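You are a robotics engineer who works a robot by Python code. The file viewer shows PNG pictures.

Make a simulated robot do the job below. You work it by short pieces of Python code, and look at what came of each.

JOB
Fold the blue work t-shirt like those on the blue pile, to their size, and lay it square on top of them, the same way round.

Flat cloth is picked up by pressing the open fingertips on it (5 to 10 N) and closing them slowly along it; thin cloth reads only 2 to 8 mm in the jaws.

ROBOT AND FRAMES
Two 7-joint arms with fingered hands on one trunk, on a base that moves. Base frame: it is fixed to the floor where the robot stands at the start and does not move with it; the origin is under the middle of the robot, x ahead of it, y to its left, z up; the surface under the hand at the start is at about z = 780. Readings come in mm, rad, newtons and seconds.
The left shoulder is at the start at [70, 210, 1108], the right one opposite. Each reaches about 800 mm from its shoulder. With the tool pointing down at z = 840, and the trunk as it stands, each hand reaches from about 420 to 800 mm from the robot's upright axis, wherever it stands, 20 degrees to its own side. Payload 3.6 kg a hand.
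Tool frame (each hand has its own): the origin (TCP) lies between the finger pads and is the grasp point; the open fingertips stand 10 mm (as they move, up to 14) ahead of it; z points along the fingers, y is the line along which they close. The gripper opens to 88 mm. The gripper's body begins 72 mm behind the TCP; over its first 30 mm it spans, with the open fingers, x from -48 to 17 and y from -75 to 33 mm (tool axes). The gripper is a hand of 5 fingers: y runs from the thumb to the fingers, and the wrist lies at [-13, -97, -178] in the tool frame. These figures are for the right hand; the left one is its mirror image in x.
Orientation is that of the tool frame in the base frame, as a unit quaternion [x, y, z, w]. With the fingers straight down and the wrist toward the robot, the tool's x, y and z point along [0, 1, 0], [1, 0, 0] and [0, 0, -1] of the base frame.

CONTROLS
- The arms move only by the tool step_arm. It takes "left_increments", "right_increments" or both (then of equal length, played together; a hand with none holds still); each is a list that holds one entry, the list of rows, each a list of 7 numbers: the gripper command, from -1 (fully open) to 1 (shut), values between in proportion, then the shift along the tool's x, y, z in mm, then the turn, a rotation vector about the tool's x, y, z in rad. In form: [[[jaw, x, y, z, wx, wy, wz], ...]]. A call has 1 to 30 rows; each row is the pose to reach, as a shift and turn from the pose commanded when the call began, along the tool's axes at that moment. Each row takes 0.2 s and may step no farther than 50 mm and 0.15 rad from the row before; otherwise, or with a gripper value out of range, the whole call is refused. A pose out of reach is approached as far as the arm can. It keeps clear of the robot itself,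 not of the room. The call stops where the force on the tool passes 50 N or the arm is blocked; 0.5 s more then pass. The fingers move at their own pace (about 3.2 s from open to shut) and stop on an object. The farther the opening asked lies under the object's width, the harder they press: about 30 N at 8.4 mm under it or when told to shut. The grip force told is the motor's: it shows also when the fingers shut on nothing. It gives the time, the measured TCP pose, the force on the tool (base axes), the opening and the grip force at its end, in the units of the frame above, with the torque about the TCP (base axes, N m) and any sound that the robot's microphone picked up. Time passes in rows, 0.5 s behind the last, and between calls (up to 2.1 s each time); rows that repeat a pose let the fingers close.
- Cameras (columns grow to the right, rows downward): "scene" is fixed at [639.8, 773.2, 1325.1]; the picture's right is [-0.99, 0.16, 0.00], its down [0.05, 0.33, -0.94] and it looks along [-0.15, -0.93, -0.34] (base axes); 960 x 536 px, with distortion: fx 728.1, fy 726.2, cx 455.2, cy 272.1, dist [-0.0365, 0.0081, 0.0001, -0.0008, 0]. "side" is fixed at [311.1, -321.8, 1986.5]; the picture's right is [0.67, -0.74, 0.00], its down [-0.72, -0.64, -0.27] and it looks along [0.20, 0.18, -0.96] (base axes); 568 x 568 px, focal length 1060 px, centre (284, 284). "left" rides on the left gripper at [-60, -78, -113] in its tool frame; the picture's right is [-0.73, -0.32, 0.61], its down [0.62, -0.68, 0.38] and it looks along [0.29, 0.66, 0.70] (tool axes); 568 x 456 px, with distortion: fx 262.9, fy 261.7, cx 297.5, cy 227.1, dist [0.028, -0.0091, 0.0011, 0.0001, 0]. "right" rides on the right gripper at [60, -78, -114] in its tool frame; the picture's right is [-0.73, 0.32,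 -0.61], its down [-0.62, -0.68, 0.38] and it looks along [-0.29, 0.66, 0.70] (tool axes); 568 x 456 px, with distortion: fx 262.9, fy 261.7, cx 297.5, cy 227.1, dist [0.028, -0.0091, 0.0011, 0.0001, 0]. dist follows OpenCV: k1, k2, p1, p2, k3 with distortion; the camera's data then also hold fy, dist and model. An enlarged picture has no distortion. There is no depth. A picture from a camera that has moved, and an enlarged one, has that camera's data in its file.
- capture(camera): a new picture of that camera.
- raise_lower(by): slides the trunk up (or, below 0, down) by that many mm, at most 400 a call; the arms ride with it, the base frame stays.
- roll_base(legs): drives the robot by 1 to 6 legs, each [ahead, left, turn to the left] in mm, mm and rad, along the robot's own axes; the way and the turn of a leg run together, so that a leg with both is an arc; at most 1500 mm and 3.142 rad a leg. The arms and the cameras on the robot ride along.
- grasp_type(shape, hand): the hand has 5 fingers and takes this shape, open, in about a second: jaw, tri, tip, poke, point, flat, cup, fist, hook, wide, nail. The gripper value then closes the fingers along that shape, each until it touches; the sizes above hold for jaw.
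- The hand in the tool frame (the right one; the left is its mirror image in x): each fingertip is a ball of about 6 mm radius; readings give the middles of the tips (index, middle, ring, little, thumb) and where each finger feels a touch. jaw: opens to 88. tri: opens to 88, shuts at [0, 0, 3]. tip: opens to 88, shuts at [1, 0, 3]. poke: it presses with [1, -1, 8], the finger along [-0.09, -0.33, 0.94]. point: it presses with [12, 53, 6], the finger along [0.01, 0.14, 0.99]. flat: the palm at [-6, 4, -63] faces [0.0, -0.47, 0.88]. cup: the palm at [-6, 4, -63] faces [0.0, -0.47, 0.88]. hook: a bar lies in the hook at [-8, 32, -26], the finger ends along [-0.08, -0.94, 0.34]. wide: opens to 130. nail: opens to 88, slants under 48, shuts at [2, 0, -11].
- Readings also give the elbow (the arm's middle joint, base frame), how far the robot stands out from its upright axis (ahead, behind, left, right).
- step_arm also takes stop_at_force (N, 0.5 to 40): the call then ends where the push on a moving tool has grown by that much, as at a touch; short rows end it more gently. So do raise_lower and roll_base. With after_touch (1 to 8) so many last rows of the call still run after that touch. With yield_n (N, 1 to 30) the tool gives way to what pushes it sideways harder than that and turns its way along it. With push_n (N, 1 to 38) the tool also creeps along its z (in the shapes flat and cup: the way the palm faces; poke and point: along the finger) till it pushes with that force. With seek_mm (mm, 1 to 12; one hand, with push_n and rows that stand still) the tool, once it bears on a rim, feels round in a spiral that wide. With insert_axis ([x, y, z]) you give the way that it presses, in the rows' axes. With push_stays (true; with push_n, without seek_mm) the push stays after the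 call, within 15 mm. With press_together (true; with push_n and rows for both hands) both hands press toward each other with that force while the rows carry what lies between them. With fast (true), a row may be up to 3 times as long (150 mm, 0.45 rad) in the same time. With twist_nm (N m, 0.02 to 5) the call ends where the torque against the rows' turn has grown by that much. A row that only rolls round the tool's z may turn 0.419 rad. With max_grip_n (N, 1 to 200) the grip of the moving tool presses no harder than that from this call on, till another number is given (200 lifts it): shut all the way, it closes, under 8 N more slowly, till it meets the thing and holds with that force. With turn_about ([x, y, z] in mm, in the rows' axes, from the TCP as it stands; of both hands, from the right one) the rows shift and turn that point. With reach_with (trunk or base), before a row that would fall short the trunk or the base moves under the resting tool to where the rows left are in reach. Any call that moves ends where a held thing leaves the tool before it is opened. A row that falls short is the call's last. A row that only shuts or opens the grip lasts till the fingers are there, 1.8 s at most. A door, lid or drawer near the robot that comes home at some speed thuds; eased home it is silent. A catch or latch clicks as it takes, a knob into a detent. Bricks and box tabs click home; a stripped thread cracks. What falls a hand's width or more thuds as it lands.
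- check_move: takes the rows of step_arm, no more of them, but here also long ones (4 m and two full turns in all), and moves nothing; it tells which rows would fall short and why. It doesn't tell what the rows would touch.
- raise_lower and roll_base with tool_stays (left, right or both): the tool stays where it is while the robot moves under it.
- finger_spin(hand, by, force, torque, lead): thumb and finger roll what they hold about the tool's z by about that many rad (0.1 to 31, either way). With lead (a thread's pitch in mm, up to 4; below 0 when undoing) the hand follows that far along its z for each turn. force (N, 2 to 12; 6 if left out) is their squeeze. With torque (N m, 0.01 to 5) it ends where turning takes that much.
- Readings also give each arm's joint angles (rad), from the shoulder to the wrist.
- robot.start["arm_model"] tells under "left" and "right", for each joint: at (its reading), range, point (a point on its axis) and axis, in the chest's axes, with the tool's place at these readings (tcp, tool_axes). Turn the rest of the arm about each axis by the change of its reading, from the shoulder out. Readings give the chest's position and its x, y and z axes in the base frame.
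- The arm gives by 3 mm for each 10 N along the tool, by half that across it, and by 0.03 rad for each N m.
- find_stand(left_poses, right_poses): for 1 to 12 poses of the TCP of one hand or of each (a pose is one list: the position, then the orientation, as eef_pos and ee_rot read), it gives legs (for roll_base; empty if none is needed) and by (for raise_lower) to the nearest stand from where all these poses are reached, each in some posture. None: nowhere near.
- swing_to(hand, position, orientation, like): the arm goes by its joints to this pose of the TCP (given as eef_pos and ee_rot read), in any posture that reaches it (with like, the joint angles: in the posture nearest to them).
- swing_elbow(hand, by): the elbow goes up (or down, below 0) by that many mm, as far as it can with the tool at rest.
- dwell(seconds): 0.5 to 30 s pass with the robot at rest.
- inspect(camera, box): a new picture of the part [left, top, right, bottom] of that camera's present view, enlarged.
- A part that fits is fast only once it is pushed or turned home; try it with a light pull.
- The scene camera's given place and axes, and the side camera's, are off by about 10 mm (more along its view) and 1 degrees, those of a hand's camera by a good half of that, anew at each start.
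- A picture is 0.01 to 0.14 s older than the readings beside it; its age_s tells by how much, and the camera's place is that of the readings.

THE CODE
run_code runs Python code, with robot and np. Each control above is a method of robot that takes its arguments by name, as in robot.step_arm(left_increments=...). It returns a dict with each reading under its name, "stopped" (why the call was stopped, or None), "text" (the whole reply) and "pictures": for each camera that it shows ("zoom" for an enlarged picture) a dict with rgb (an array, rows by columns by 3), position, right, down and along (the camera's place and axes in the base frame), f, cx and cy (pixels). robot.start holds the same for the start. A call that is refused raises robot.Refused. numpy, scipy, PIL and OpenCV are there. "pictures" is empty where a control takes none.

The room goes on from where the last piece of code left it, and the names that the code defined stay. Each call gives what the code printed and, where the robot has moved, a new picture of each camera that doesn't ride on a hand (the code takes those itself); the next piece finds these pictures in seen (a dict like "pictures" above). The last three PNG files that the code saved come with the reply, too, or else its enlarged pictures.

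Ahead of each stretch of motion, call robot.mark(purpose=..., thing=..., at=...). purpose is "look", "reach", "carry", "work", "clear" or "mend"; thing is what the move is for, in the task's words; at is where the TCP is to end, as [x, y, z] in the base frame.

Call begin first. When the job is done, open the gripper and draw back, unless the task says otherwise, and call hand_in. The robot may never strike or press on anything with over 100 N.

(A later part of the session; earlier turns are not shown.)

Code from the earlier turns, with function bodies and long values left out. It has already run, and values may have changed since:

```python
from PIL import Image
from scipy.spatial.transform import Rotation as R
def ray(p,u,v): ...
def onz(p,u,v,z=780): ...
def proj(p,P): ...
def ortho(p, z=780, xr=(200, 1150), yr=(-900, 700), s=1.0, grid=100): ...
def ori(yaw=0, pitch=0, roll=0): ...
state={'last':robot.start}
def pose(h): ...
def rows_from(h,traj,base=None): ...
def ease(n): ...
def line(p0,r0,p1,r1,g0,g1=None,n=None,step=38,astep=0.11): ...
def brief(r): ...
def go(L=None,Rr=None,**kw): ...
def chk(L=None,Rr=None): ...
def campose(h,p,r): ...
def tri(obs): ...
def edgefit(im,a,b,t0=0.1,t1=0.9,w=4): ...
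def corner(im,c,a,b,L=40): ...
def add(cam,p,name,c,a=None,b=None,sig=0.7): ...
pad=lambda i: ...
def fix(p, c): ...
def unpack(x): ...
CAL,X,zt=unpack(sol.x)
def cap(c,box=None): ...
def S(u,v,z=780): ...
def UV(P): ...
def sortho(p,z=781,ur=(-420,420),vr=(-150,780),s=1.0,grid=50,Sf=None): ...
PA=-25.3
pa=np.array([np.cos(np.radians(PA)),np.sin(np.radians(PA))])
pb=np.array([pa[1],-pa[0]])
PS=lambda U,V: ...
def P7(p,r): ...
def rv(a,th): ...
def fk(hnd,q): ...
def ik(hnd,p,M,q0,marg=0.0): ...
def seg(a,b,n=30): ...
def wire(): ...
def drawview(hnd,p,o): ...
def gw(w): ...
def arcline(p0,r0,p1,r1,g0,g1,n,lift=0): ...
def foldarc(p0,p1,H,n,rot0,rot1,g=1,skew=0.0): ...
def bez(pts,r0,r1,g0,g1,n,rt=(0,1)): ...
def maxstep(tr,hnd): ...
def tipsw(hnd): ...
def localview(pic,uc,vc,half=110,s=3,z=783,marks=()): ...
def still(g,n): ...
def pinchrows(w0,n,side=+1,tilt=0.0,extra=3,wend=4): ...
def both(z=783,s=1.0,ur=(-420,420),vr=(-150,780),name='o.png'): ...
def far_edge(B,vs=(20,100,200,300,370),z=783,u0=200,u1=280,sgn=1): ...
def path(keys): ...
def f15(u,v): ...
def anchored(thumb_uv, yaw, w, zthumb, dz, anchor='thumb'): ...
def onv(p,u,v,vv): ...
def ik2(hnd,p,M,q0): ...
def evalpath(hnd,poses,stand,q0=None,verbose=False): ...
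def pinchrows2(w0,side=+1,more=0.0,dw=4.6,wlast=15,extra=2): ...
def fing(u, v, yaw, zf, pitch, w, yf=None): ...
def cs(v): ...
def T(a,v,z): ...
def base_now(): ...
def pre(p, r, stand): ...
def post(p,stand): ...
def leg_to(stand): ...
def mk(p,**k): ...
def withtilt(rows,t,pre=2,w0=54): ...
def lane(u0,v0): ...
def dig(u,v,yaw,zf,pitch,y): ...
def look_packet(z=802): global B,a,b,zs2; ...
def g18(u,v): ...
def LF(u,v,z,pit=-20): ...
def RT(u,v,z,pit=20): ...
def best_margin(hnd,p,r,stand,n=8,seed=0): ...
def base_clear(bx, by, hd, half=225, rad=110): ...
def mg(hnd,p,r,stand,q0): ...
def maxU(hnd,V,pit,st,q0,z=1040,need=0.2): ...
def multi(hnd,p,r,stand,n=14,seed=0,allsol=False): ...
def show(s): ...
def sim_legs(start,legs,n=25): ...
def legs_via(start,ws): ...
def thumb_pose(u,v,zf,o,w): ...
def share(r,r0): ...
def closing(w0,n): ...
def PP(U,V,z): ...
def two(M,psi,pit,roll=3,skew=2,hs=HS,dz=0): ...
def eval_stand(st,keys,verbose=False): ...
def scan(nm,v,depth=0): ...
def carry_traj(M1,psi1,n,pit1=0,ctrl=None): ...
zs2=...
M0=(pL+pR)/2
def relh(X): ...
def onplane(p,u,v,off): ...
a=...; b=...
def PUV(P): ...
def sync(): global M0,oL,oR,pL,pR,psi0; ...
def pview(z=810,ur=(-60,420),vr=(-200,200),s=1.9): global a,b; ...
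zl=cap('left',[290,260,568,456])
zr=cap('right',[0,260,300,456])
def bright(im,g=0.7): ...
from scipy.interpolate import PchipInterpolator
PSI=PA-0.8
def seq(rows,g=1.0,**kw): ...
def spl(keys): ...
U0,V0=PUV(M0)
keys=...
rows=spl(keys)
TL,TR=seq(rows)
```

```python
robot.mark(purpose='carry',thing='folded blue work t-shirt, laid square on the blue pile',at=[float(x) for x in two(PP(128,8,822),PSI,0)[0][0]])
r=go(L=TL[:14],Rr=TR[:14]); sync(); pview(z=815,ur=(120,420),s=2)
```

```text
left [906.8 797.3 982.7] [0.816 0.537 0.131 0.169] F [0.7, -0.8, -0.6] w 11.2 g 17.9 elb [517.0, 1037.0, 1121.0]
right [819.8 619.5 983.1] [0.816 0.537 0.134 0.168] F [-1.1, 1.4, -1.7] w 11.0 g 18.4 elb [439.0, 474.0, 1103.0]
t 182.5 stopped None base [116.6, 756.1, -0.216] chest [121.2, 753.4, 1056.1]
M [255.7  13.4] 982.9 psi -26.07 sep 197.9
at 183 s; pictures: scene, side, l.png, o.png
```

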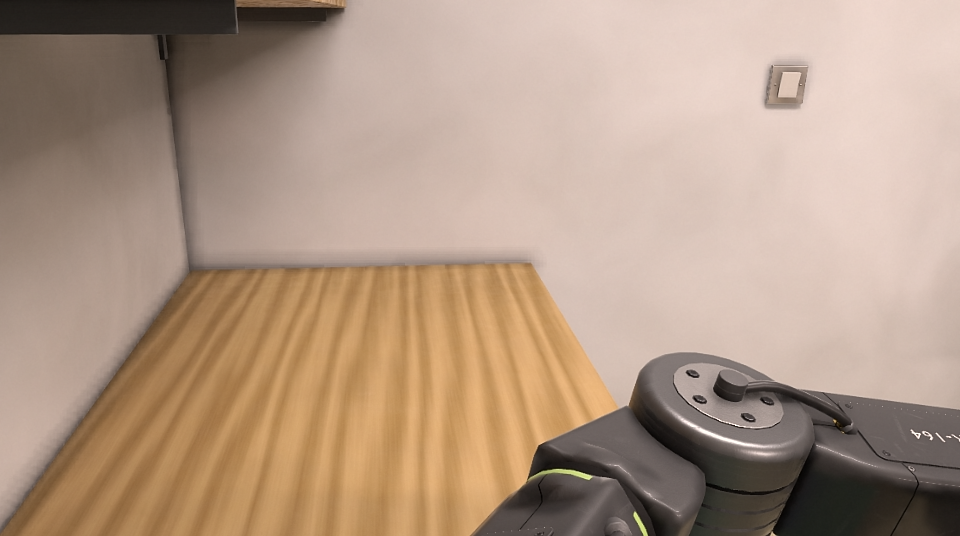

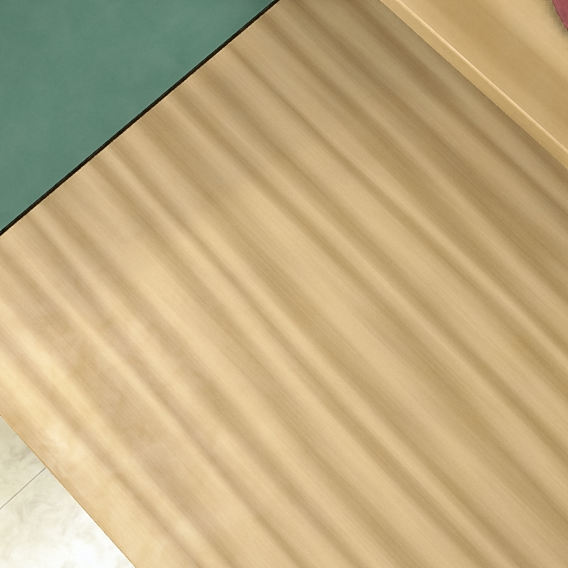

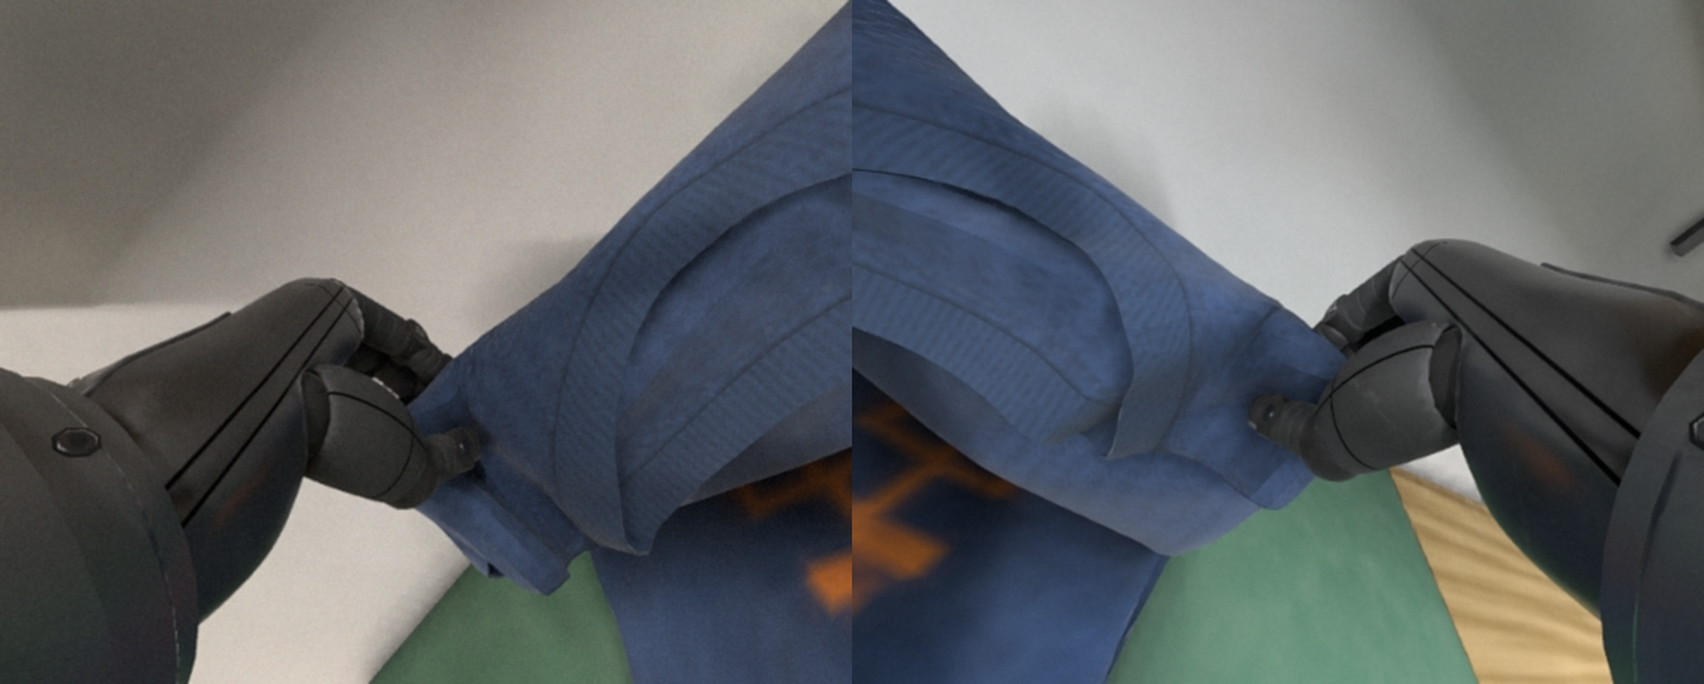

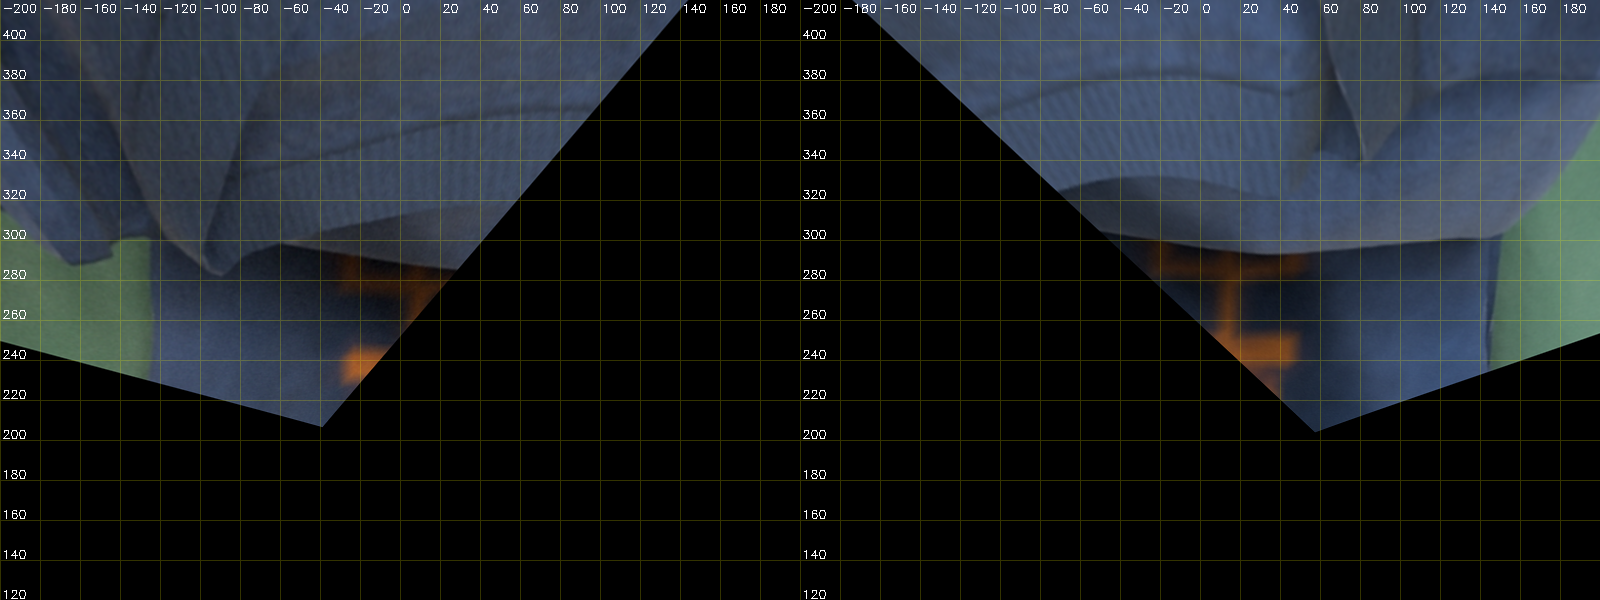

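```python
r=go(L=TL[14:],Rr=TR[14:]); sync(); pview(z=822,ur=(-40,420),s=1.9)
```

```text
left [817.7 845.2 888.5] [ 0.834  0.536 -0.047 -0.126] F [-0.1, -0.2, -0.1] w 8.6 g 18.0 elb [524.0, 1021.0, 1111.0]
right [729.6 666.5 887.9] [ 0.834  0.535 -0.045 -0.128] F [0.0, -0.7, 0.8] w 8.1 g 18.3 elb [440.0, 488.0, 1110.0]
t 185.5 stopped None base [116.6, 756.1, -0.216] chest [121.1, 753.4, 1056.7]
M [154.4   8.8] 888.2 psi -26.24 sep 199.2
at 186 s; pictures: scene, side, l.png, o.png
```

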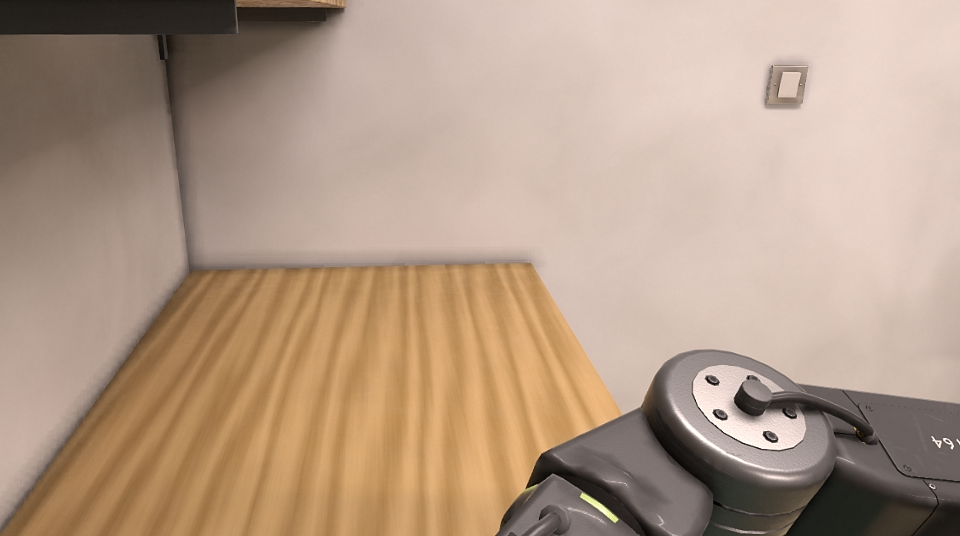

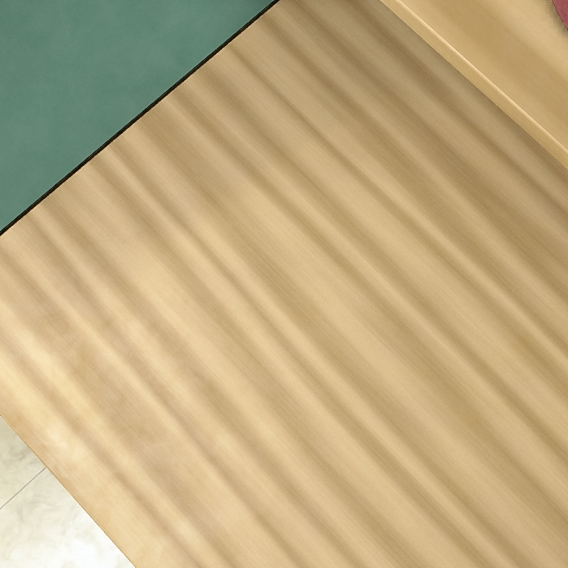

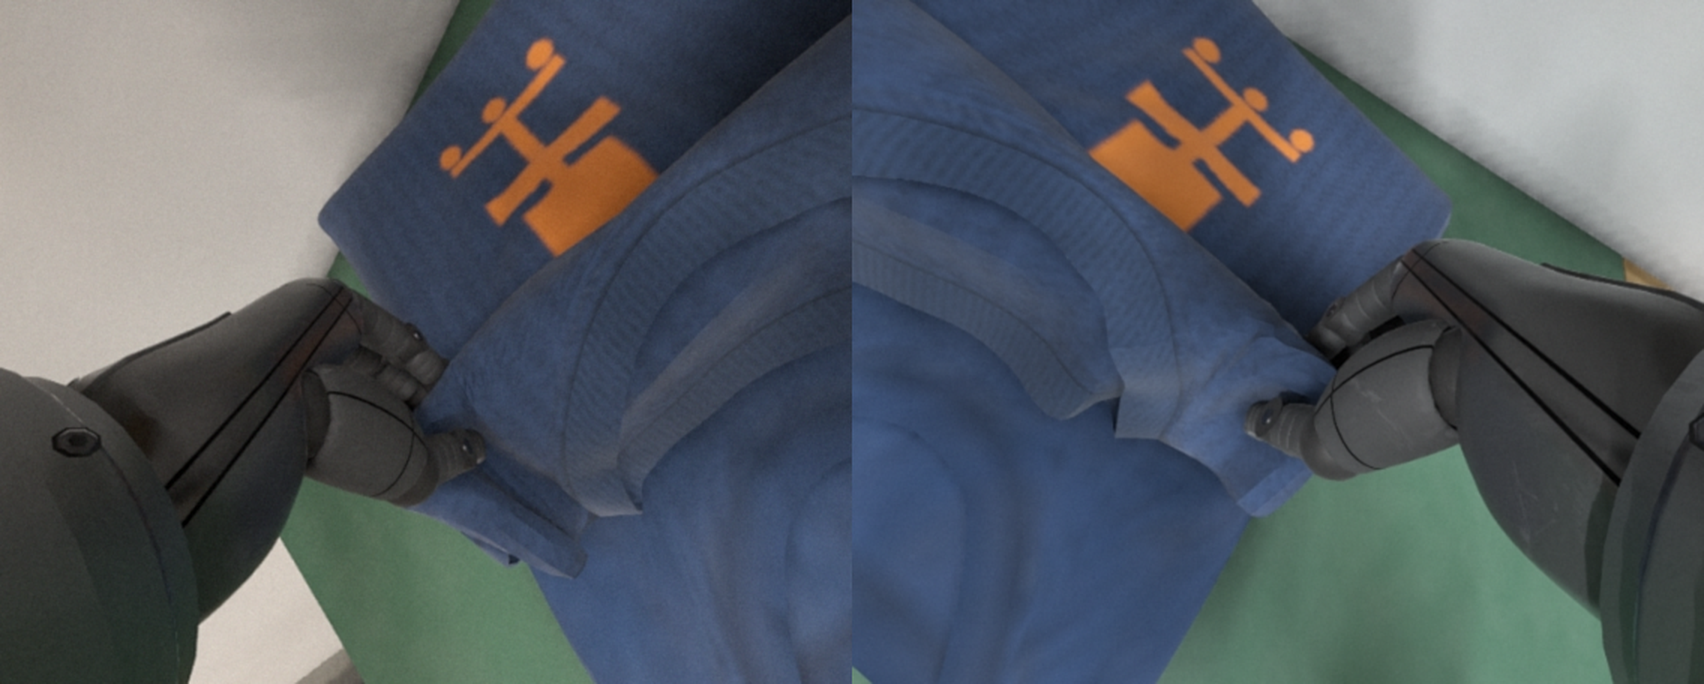

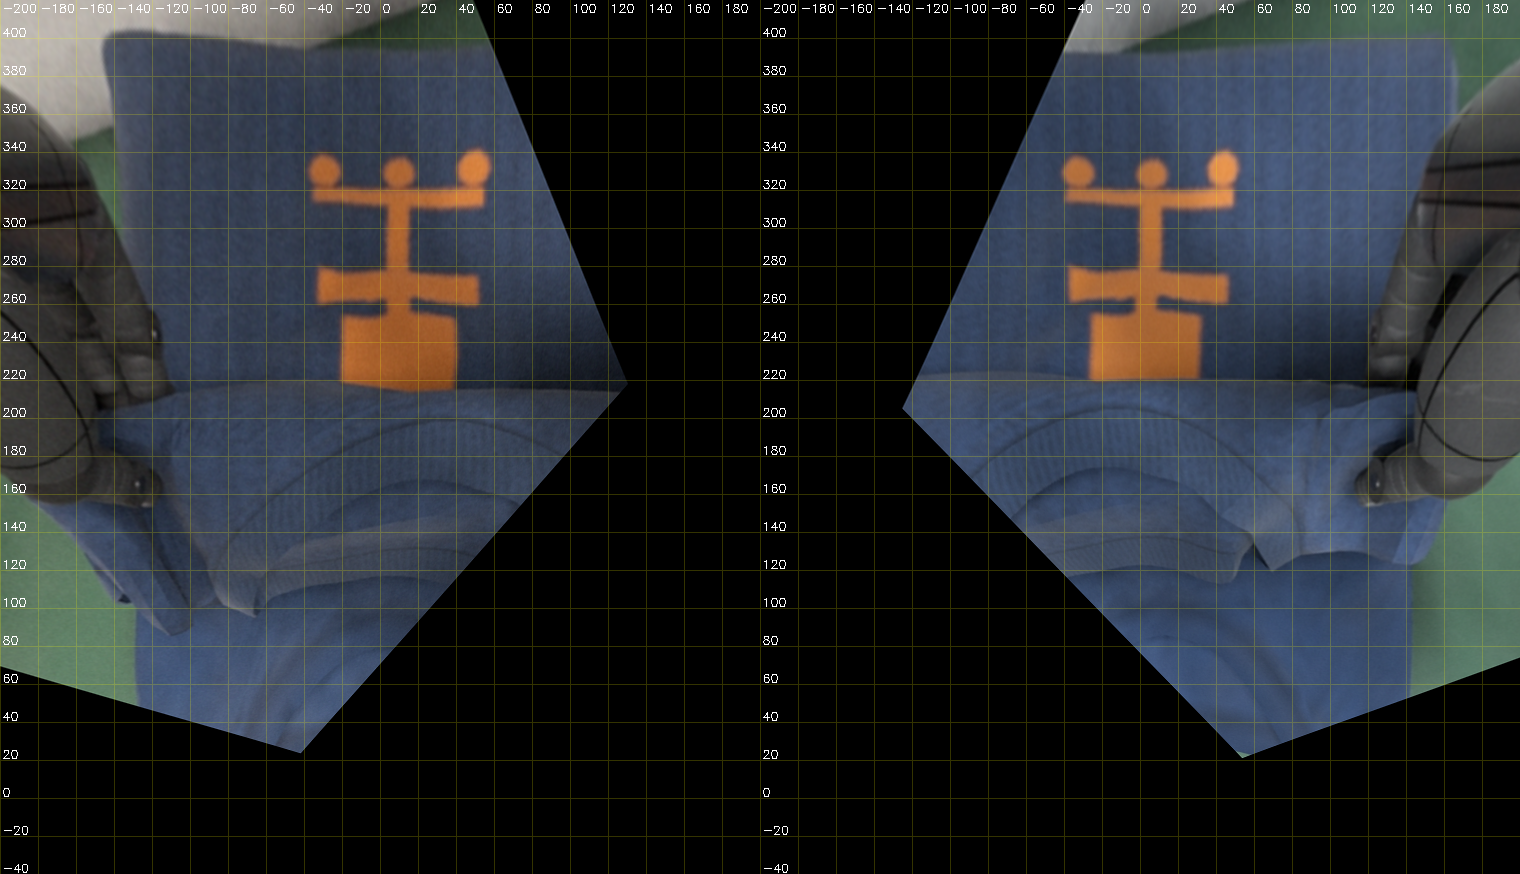

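```python
def t2(pa_,pb_): 
    X,e=tri([(a,pa_[0]/1.5,pa_[1]/1.5),(b,(pb_[0]-852)/1.5,pb_[1]/1.5)]); return np.r_[PUV(X),X[2]].round(1),e
def zA(px,z): return PUV(onz(a,px[0]/1.5,px[1]/1.5,z)).round(1)
def zB_(px,z): return PUV(onz(b,(px[0]-852)/1.5,px[1]/1.5,z)).round(1)
for nm,p1,p2 in [('wheel L',(451,157),(1206,49)),('wheel M',(494,110),(1255,100)),('wheel R',(540,53),(1301,140)),('seat L',(485,207),(1127,97)),('seat R',(621,108),(1247,207)),('back L',(524,215),(1137,121))]:
    print(nm,*t2(p1,p2))
for z in (830,840,850): print(z,'L corner',zA((319,217),z),'L side',zA((365,290),z),'mid',zA((415,100),z),'R corner',zB_((1449,205),z),zB_((1441,236),z),'mid',zB_((1300,50),z))
print(PUV(a['position']),a['position'][2],PUV(b['position']),b['position'][2])
print(state['last']['left_fingertips'],state['last']['right_fingertips'])
```

```text
wheel L [318.8 -28.1 831.7] [array([0.1, 0.1]), array([ 0.1, -0.1])]
wheel M [319.4   8.9 829.8] [array([0.3, 0.4]), array([ 0.3, -0.3])]
wheel R [315.2  44.9 836.4] [array([0.3, 0.4]), array([ 0.3, -0.3])]
seat L [257.9 -30.9 837.3] [array([5.2, 5.1]), array([ 4.4, -7.3])]
seat R [249.7  47.3 835.9] [array([0. , 0.1]), array([ 0.1, -0. ])]
back L [244.8 -18.6 834.9] [array([-0.1, -0.2]), array([-0.1,  0.2])]
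830 L corner [ 387.5 -137.8] L side [ 296.5 -132.1] mid [385.1 -21.7] R corner [383.4 156.9] [352.  162.7] mid [382.5   5.1]
840 L corner [ 373.6 -131.7] L side [ 287.2 -126.3] mid [371.3 -21.5] R corner [368.8 151.8] [339.1 157.4] mid [367.9   8.2]
850 L corner [ 359.7 -125.6] L side [ 277.9 -120.5] mid [357.5 -21.3] R corner [354.2 146.8] [326.2 152. ] mid [353.4  11.3]
[114.18833069 -18.11351671] 1026.1300772068537 [111.31309991  63.49280812] 1016.6245834007779
[[-3.7, 11.9, 3.3], [9.4, 10.1, 2.2], [23.7, 8.7, -0.2], [35.5, 7.3, -9.3], [-0.4, -7.9, 1.8]] [[4.1, 13.3, 4.1], [-9.4, 10.8, 1.3], [-23.0, 5.7, -0.2], [-35.6, 7.9, -9.9], [6.1, -6.8, 2.4]]
at 186 s; pictures: none, as the robot has not moved
```

```python
U0,V0=PUV(M0)
rows=spl([(0,U0,V0,M0[2],-15),(3,139,8.5,884,-17),(6,132,8,862,-17),(8,128,8,846,-12)])
TL,TR=seq(rows); r=go(L=TL,Rr=TR); sync(); pview(z=832,ur=(-40,420),s=1.9)
def wheels(p):
    im=p['rgb'].astype(int); m=((im[...,0]-im[...,2])>50)&(im[...,0]>120)&(im[...,1]<im[...,0]*0.72)
    return m
```

```text
left [794.  856.9 846.9] [ 0.837  0.536 -0.032 -0.106] F [-0.2, -0.2, 1.8] w 8.6 g 17.8 elb [513.0, 1058.0, 1103.0]
right [706.3 678.  847.6] [ 0.836  0.538 -0.032 -0.106] F [-0.5, 0.4, 4.1] w 8.4 g 17.8 elb [439.0, 479.0, 1110.0]
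t 190.0 stopped None base [116.6, 756.1, -0.216] chest [120.1, 753.7, 1056.9]
M [128.2   8.4] 847.2 psi -26.11 sep 199.2
at 190 s; pictures: scene, side, l.png, o.png
```

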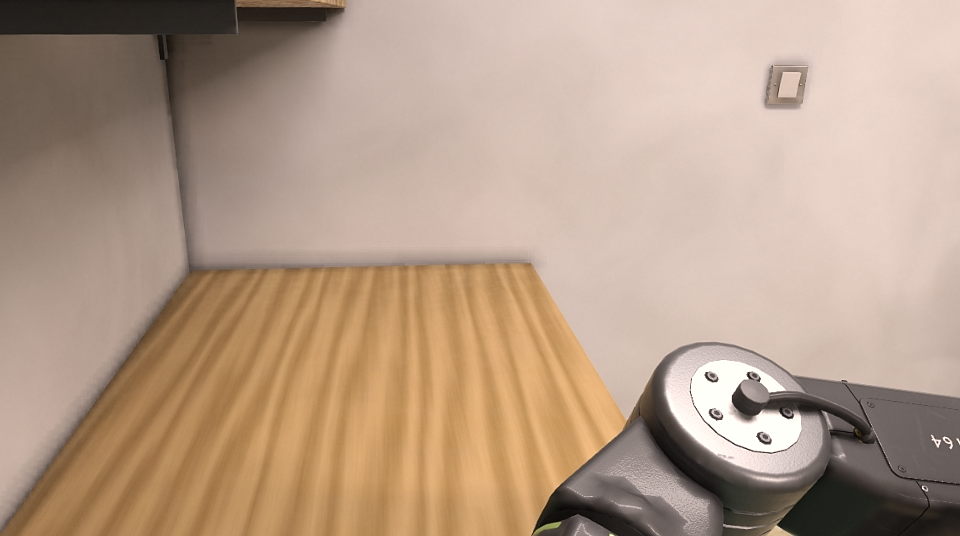

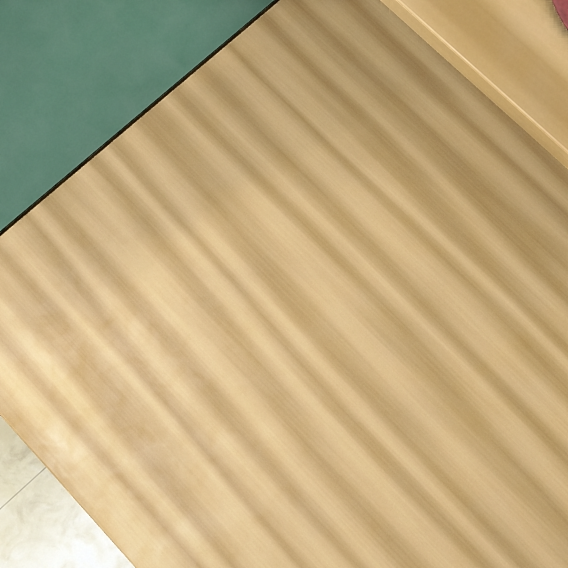

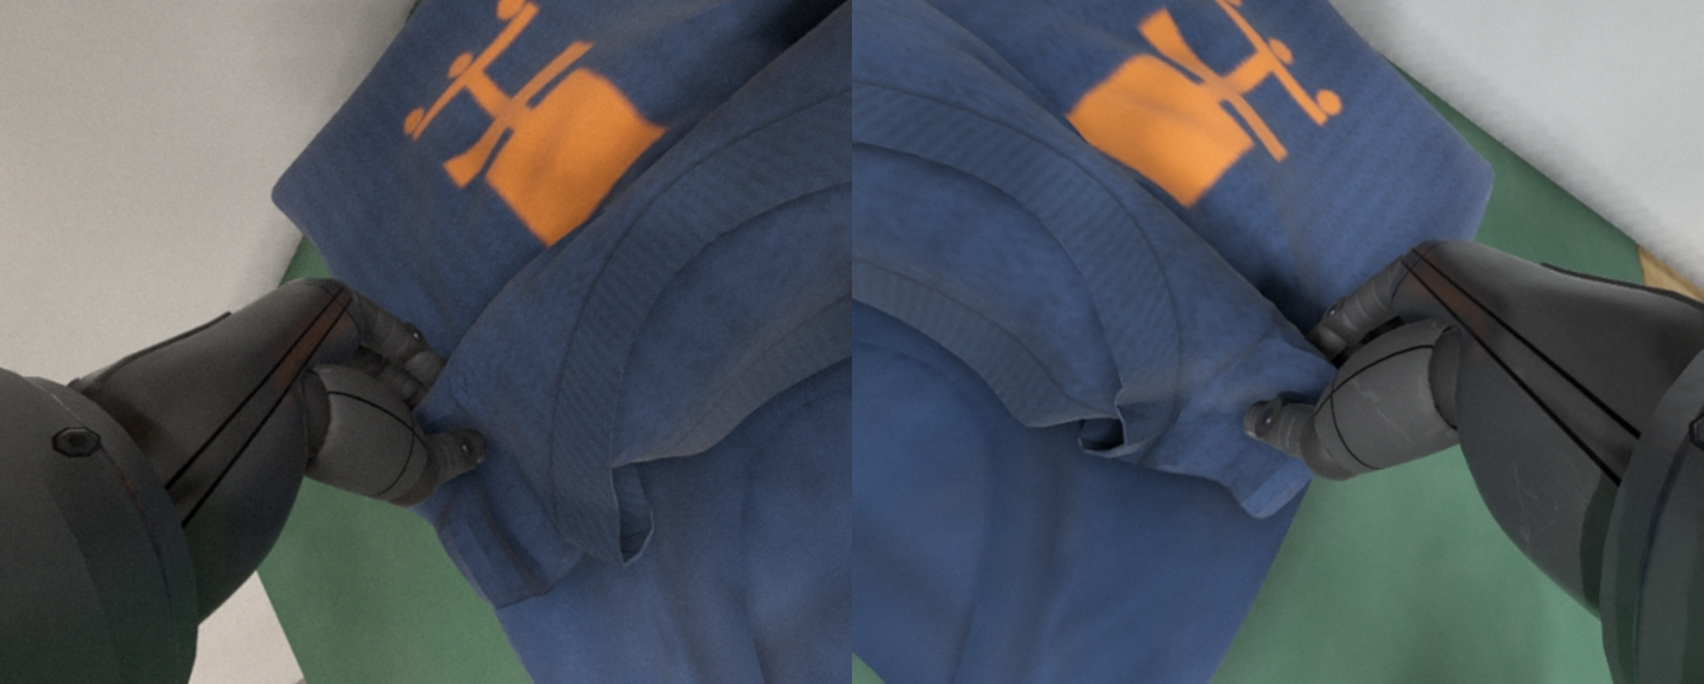

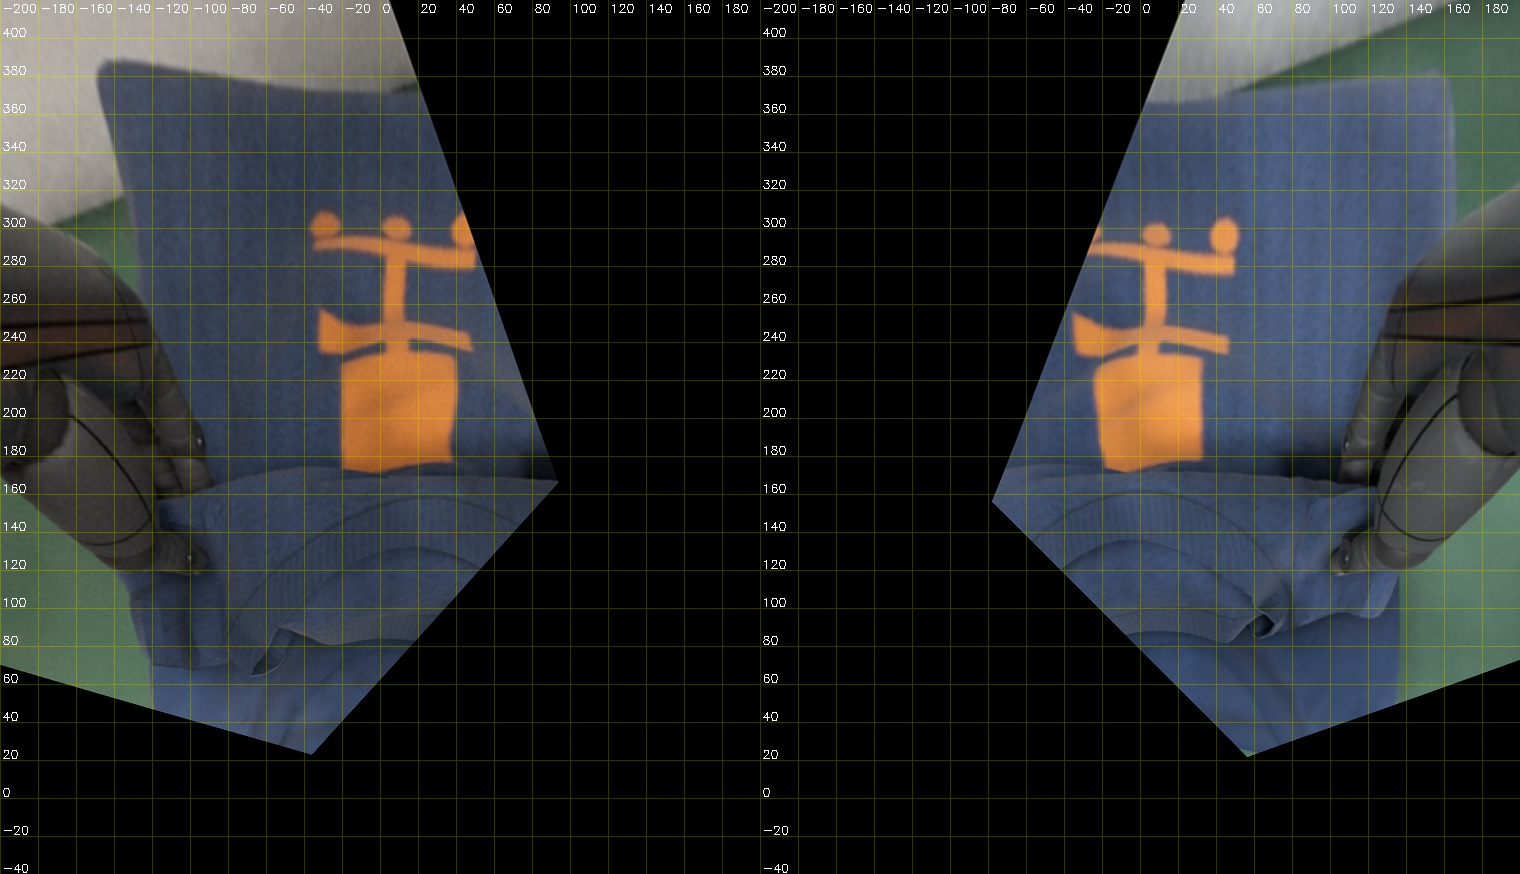

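```python
for nm,p1,p2 in [('wheel M',(461,66),(1280,51)),('back R top',(666,128),(1187,208))]: print(nm,*t2(p1,p2))
U0,V0=PUV(M0)
rows=spl([(0,U0,V0,M0[2],-12),(3,127,8,844,2)])
TL,TR=seq(rows); r=go(L=TL,Rr=TR)
r=robot.step_arm(left_increments=still(1.0,5),right_increments=still(1.0,5),push_n=5); state['last']=r; brief(r)
sync(); pview(z=828,ur=(-40,420),s=1.9)
def tips():
    for hnd in ['left','right']: print(hnd,[PUV(t).round().tolist() for t in tipsw(hnd)],(tipsw(hnd)[:,2]-6).round(1),'T',state['last'][hnd+'_ft_torque'])
tips()
```

```text
wheel M [297.1   8.6 831.9] [array([0.5, 0.7]), array([ 0.5, -0.7])]
back R top [171.5  34.8 841.3] [array([-0.1, -0.1]), array([-0.1,  0. ])]
left [792.5 858.3 843.8] [0.837 0.547 0.033 0.001] F [-0.7, -0.2, 1.8] w 8.6 g 17.9 elb [494.1, 1098.0, 1098.0]
right [705.2 678.9 844.2] [0.838 0.545 0.03  0.002] F [-1.1, 1.6, 1.9] w 8.1 g 18.2 elb [435.0, 484.0, 1129.0]
t 192.5 stopped None base [116.6, 756.1, -0.216] chest [119.9, 753.9, 1056.4]
left [792.8 858.  842. ] [0.837 0.546 0.032 0.001] F [-0.8, 0.1, 3.6] w 8.8 g 17.8 elb [494.0, 1098.0, 1097.0]
right [705.4 678.9 841.7] [0.838 0.545 0.03  0.002] F [-1.4, 2.1, 3.8] w 8.1 g 18.2 elb [436.0, 485.0, 1127.0]
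t 194.0 stopped None base [116.6, 756.1, -0.216] chest [119.6, 754.1, 1056.4]
M [126.8   7.9] 841.8 psi -26.01 sep 199.3
left [[140.0, -88.0], [139.0, -103.0], [136.0, -116.0], [134.0, -127.0], [121.0, -91.0]] [832.9 834.5 836.5 847.4 835. ] T [0.04, 0.06, 0.01]
right [[140.0, 103.0], [137.0, 117.0], [132.0, 130.0], [134.0, 144.0], [118.0, 101.0]] [832.3 834.3 835.  844.7 834.4] T [0.02, -0.07, 0.01]
at 194 s; pictures: scene, side, l.png, o.png
```

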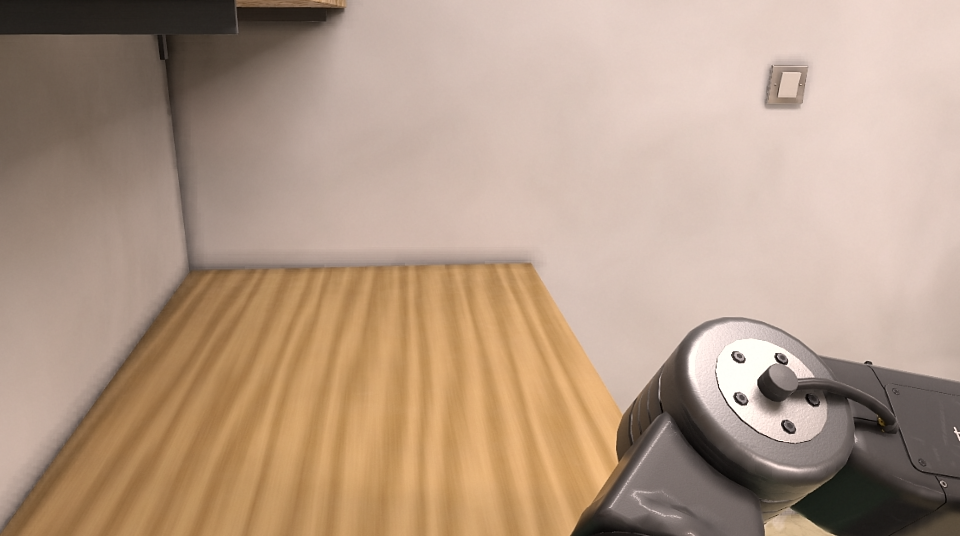

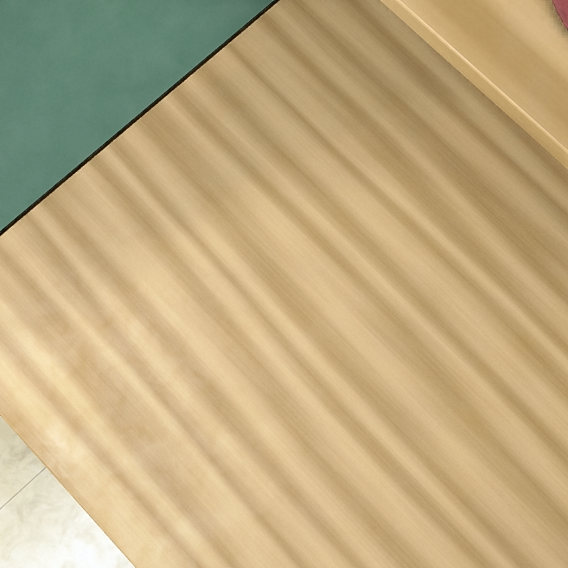

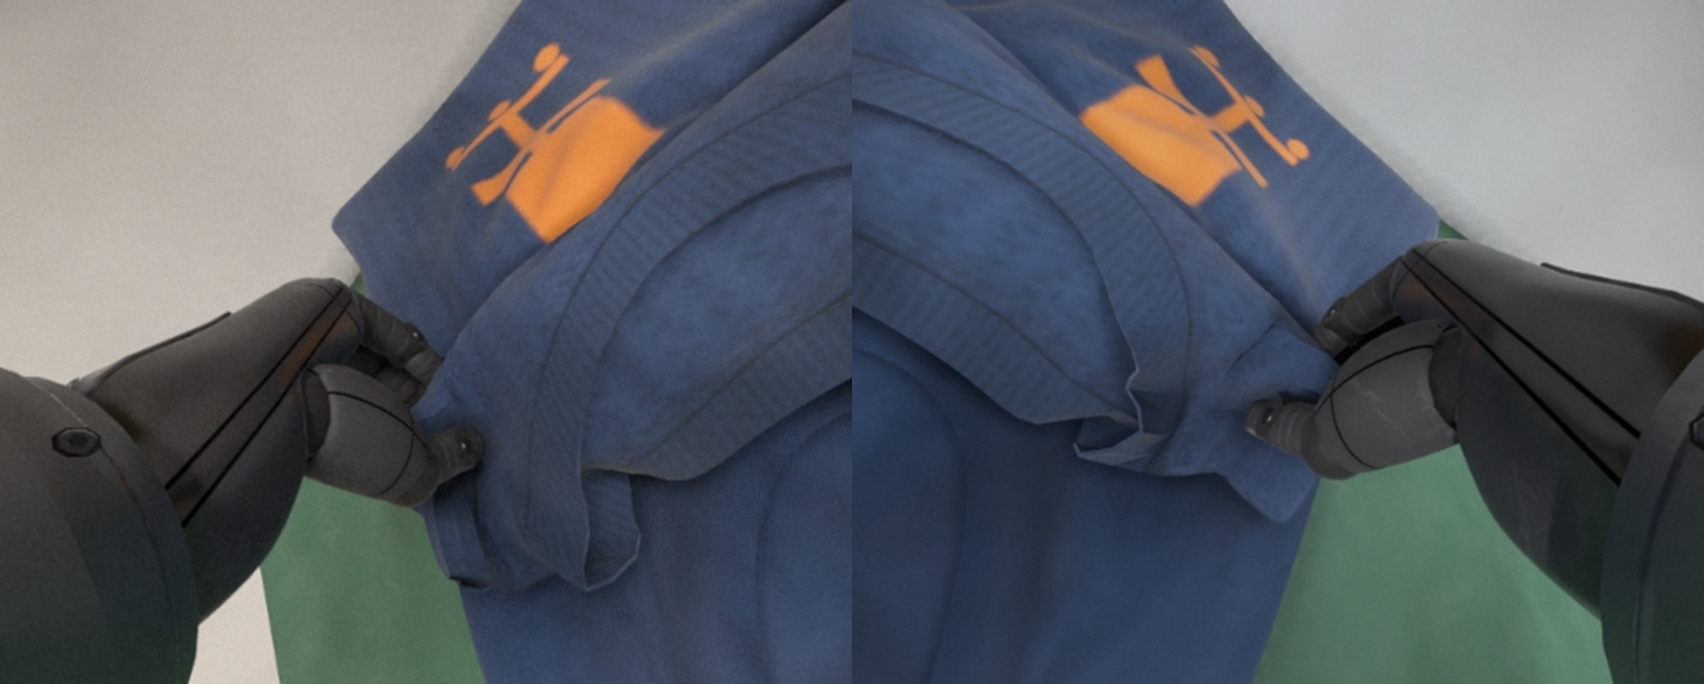

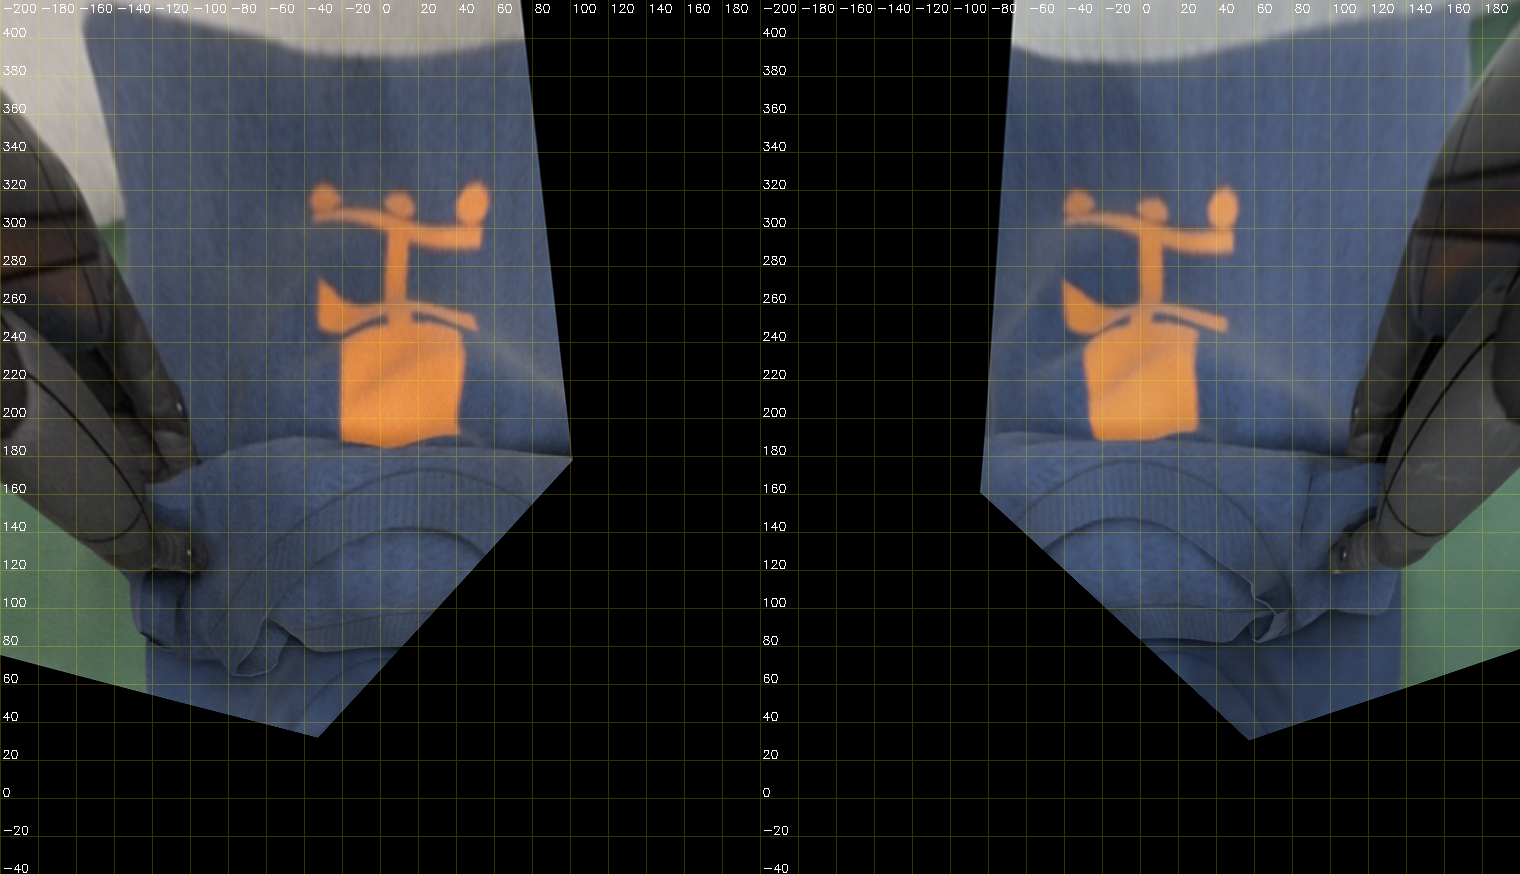

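```python
def spread(hnd,w0,w1,n,dpit=0,dV=0,dU=0,dz=0):
    p,o=pose(hnd); f0=p+o.apply([0,6+w0/2,3]); nn=np.array([-pb[0],-pb[1],0]); out=[]
    for t in np.arange(1,n+1)/n:
        w_=w0+(w1-w0)*t; o2=R.from_rotvec(-np.radians(dpit*t)*nn)*o
        f=f0+t*np.array([pb[0]*dV+pa[0]*dU,pb[1]*dV+pa[1]*dU,dz])
        out.append((f-o2.apply([0,6+w_/2,3]),o2,gw(w_)))
    return out
robot.mark(purpose='work',thing='blue work t-shirt on the pile: spread its shoulders flat',at=[float(x) for x in two(PP(100,8,838),PSI,0)[0][0]])
TL=spread('left',9,36,7,dpit=2,dV=-1,dU=-1); TR=spread('right',9,42,7,dpit=2,dV=3,dU=-1)
r=go(L=TL+TL[-1:],Rr=TR+TR[-1:],push_n=4); sync(); tips(); pview(z=828,ur=(-40,300),s=2)
```

```text
left [780.3 865.5 838.9] [0.836 0.546 0.042 0.016] F [0.6, -0.9, 1.8] w 31.5 g 5.1 elb [484.0, 1115.0, 1094.0]
right [688.6 683.2 839.1] [0.837 0.545 0.04  0.017] F [-0.8, 0.2, -0.1] w 43.1 g 0.1 elb [434.0, 483.0, 1132.0]
t 196.6 stopped None base [116.6, 756.1, -0.216] chest [120.2, 753.9, 1056.4]
M [111.    8.9] 839.0 psi -26.7 sep 204.1
left [[132.0, -89.0], [134.0, -103.0], [132.0, -117.0], [132.0, -129.0], [97.0, -92.0]] [831.5 833.1 835.9 845.5 830.3] T [0.08, 0.05, 0.05]
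right [[136.0, 105.0], [138.0, 119.0], [136.0, 134.0], [138.0, 147.0], [81.0, 112.0]] [831.2 831.9 833.2 843.2 827.9] T [-0.02, -0.22, 0.01]
at 197 s; pictures: scene, side, l.png, o.png
```

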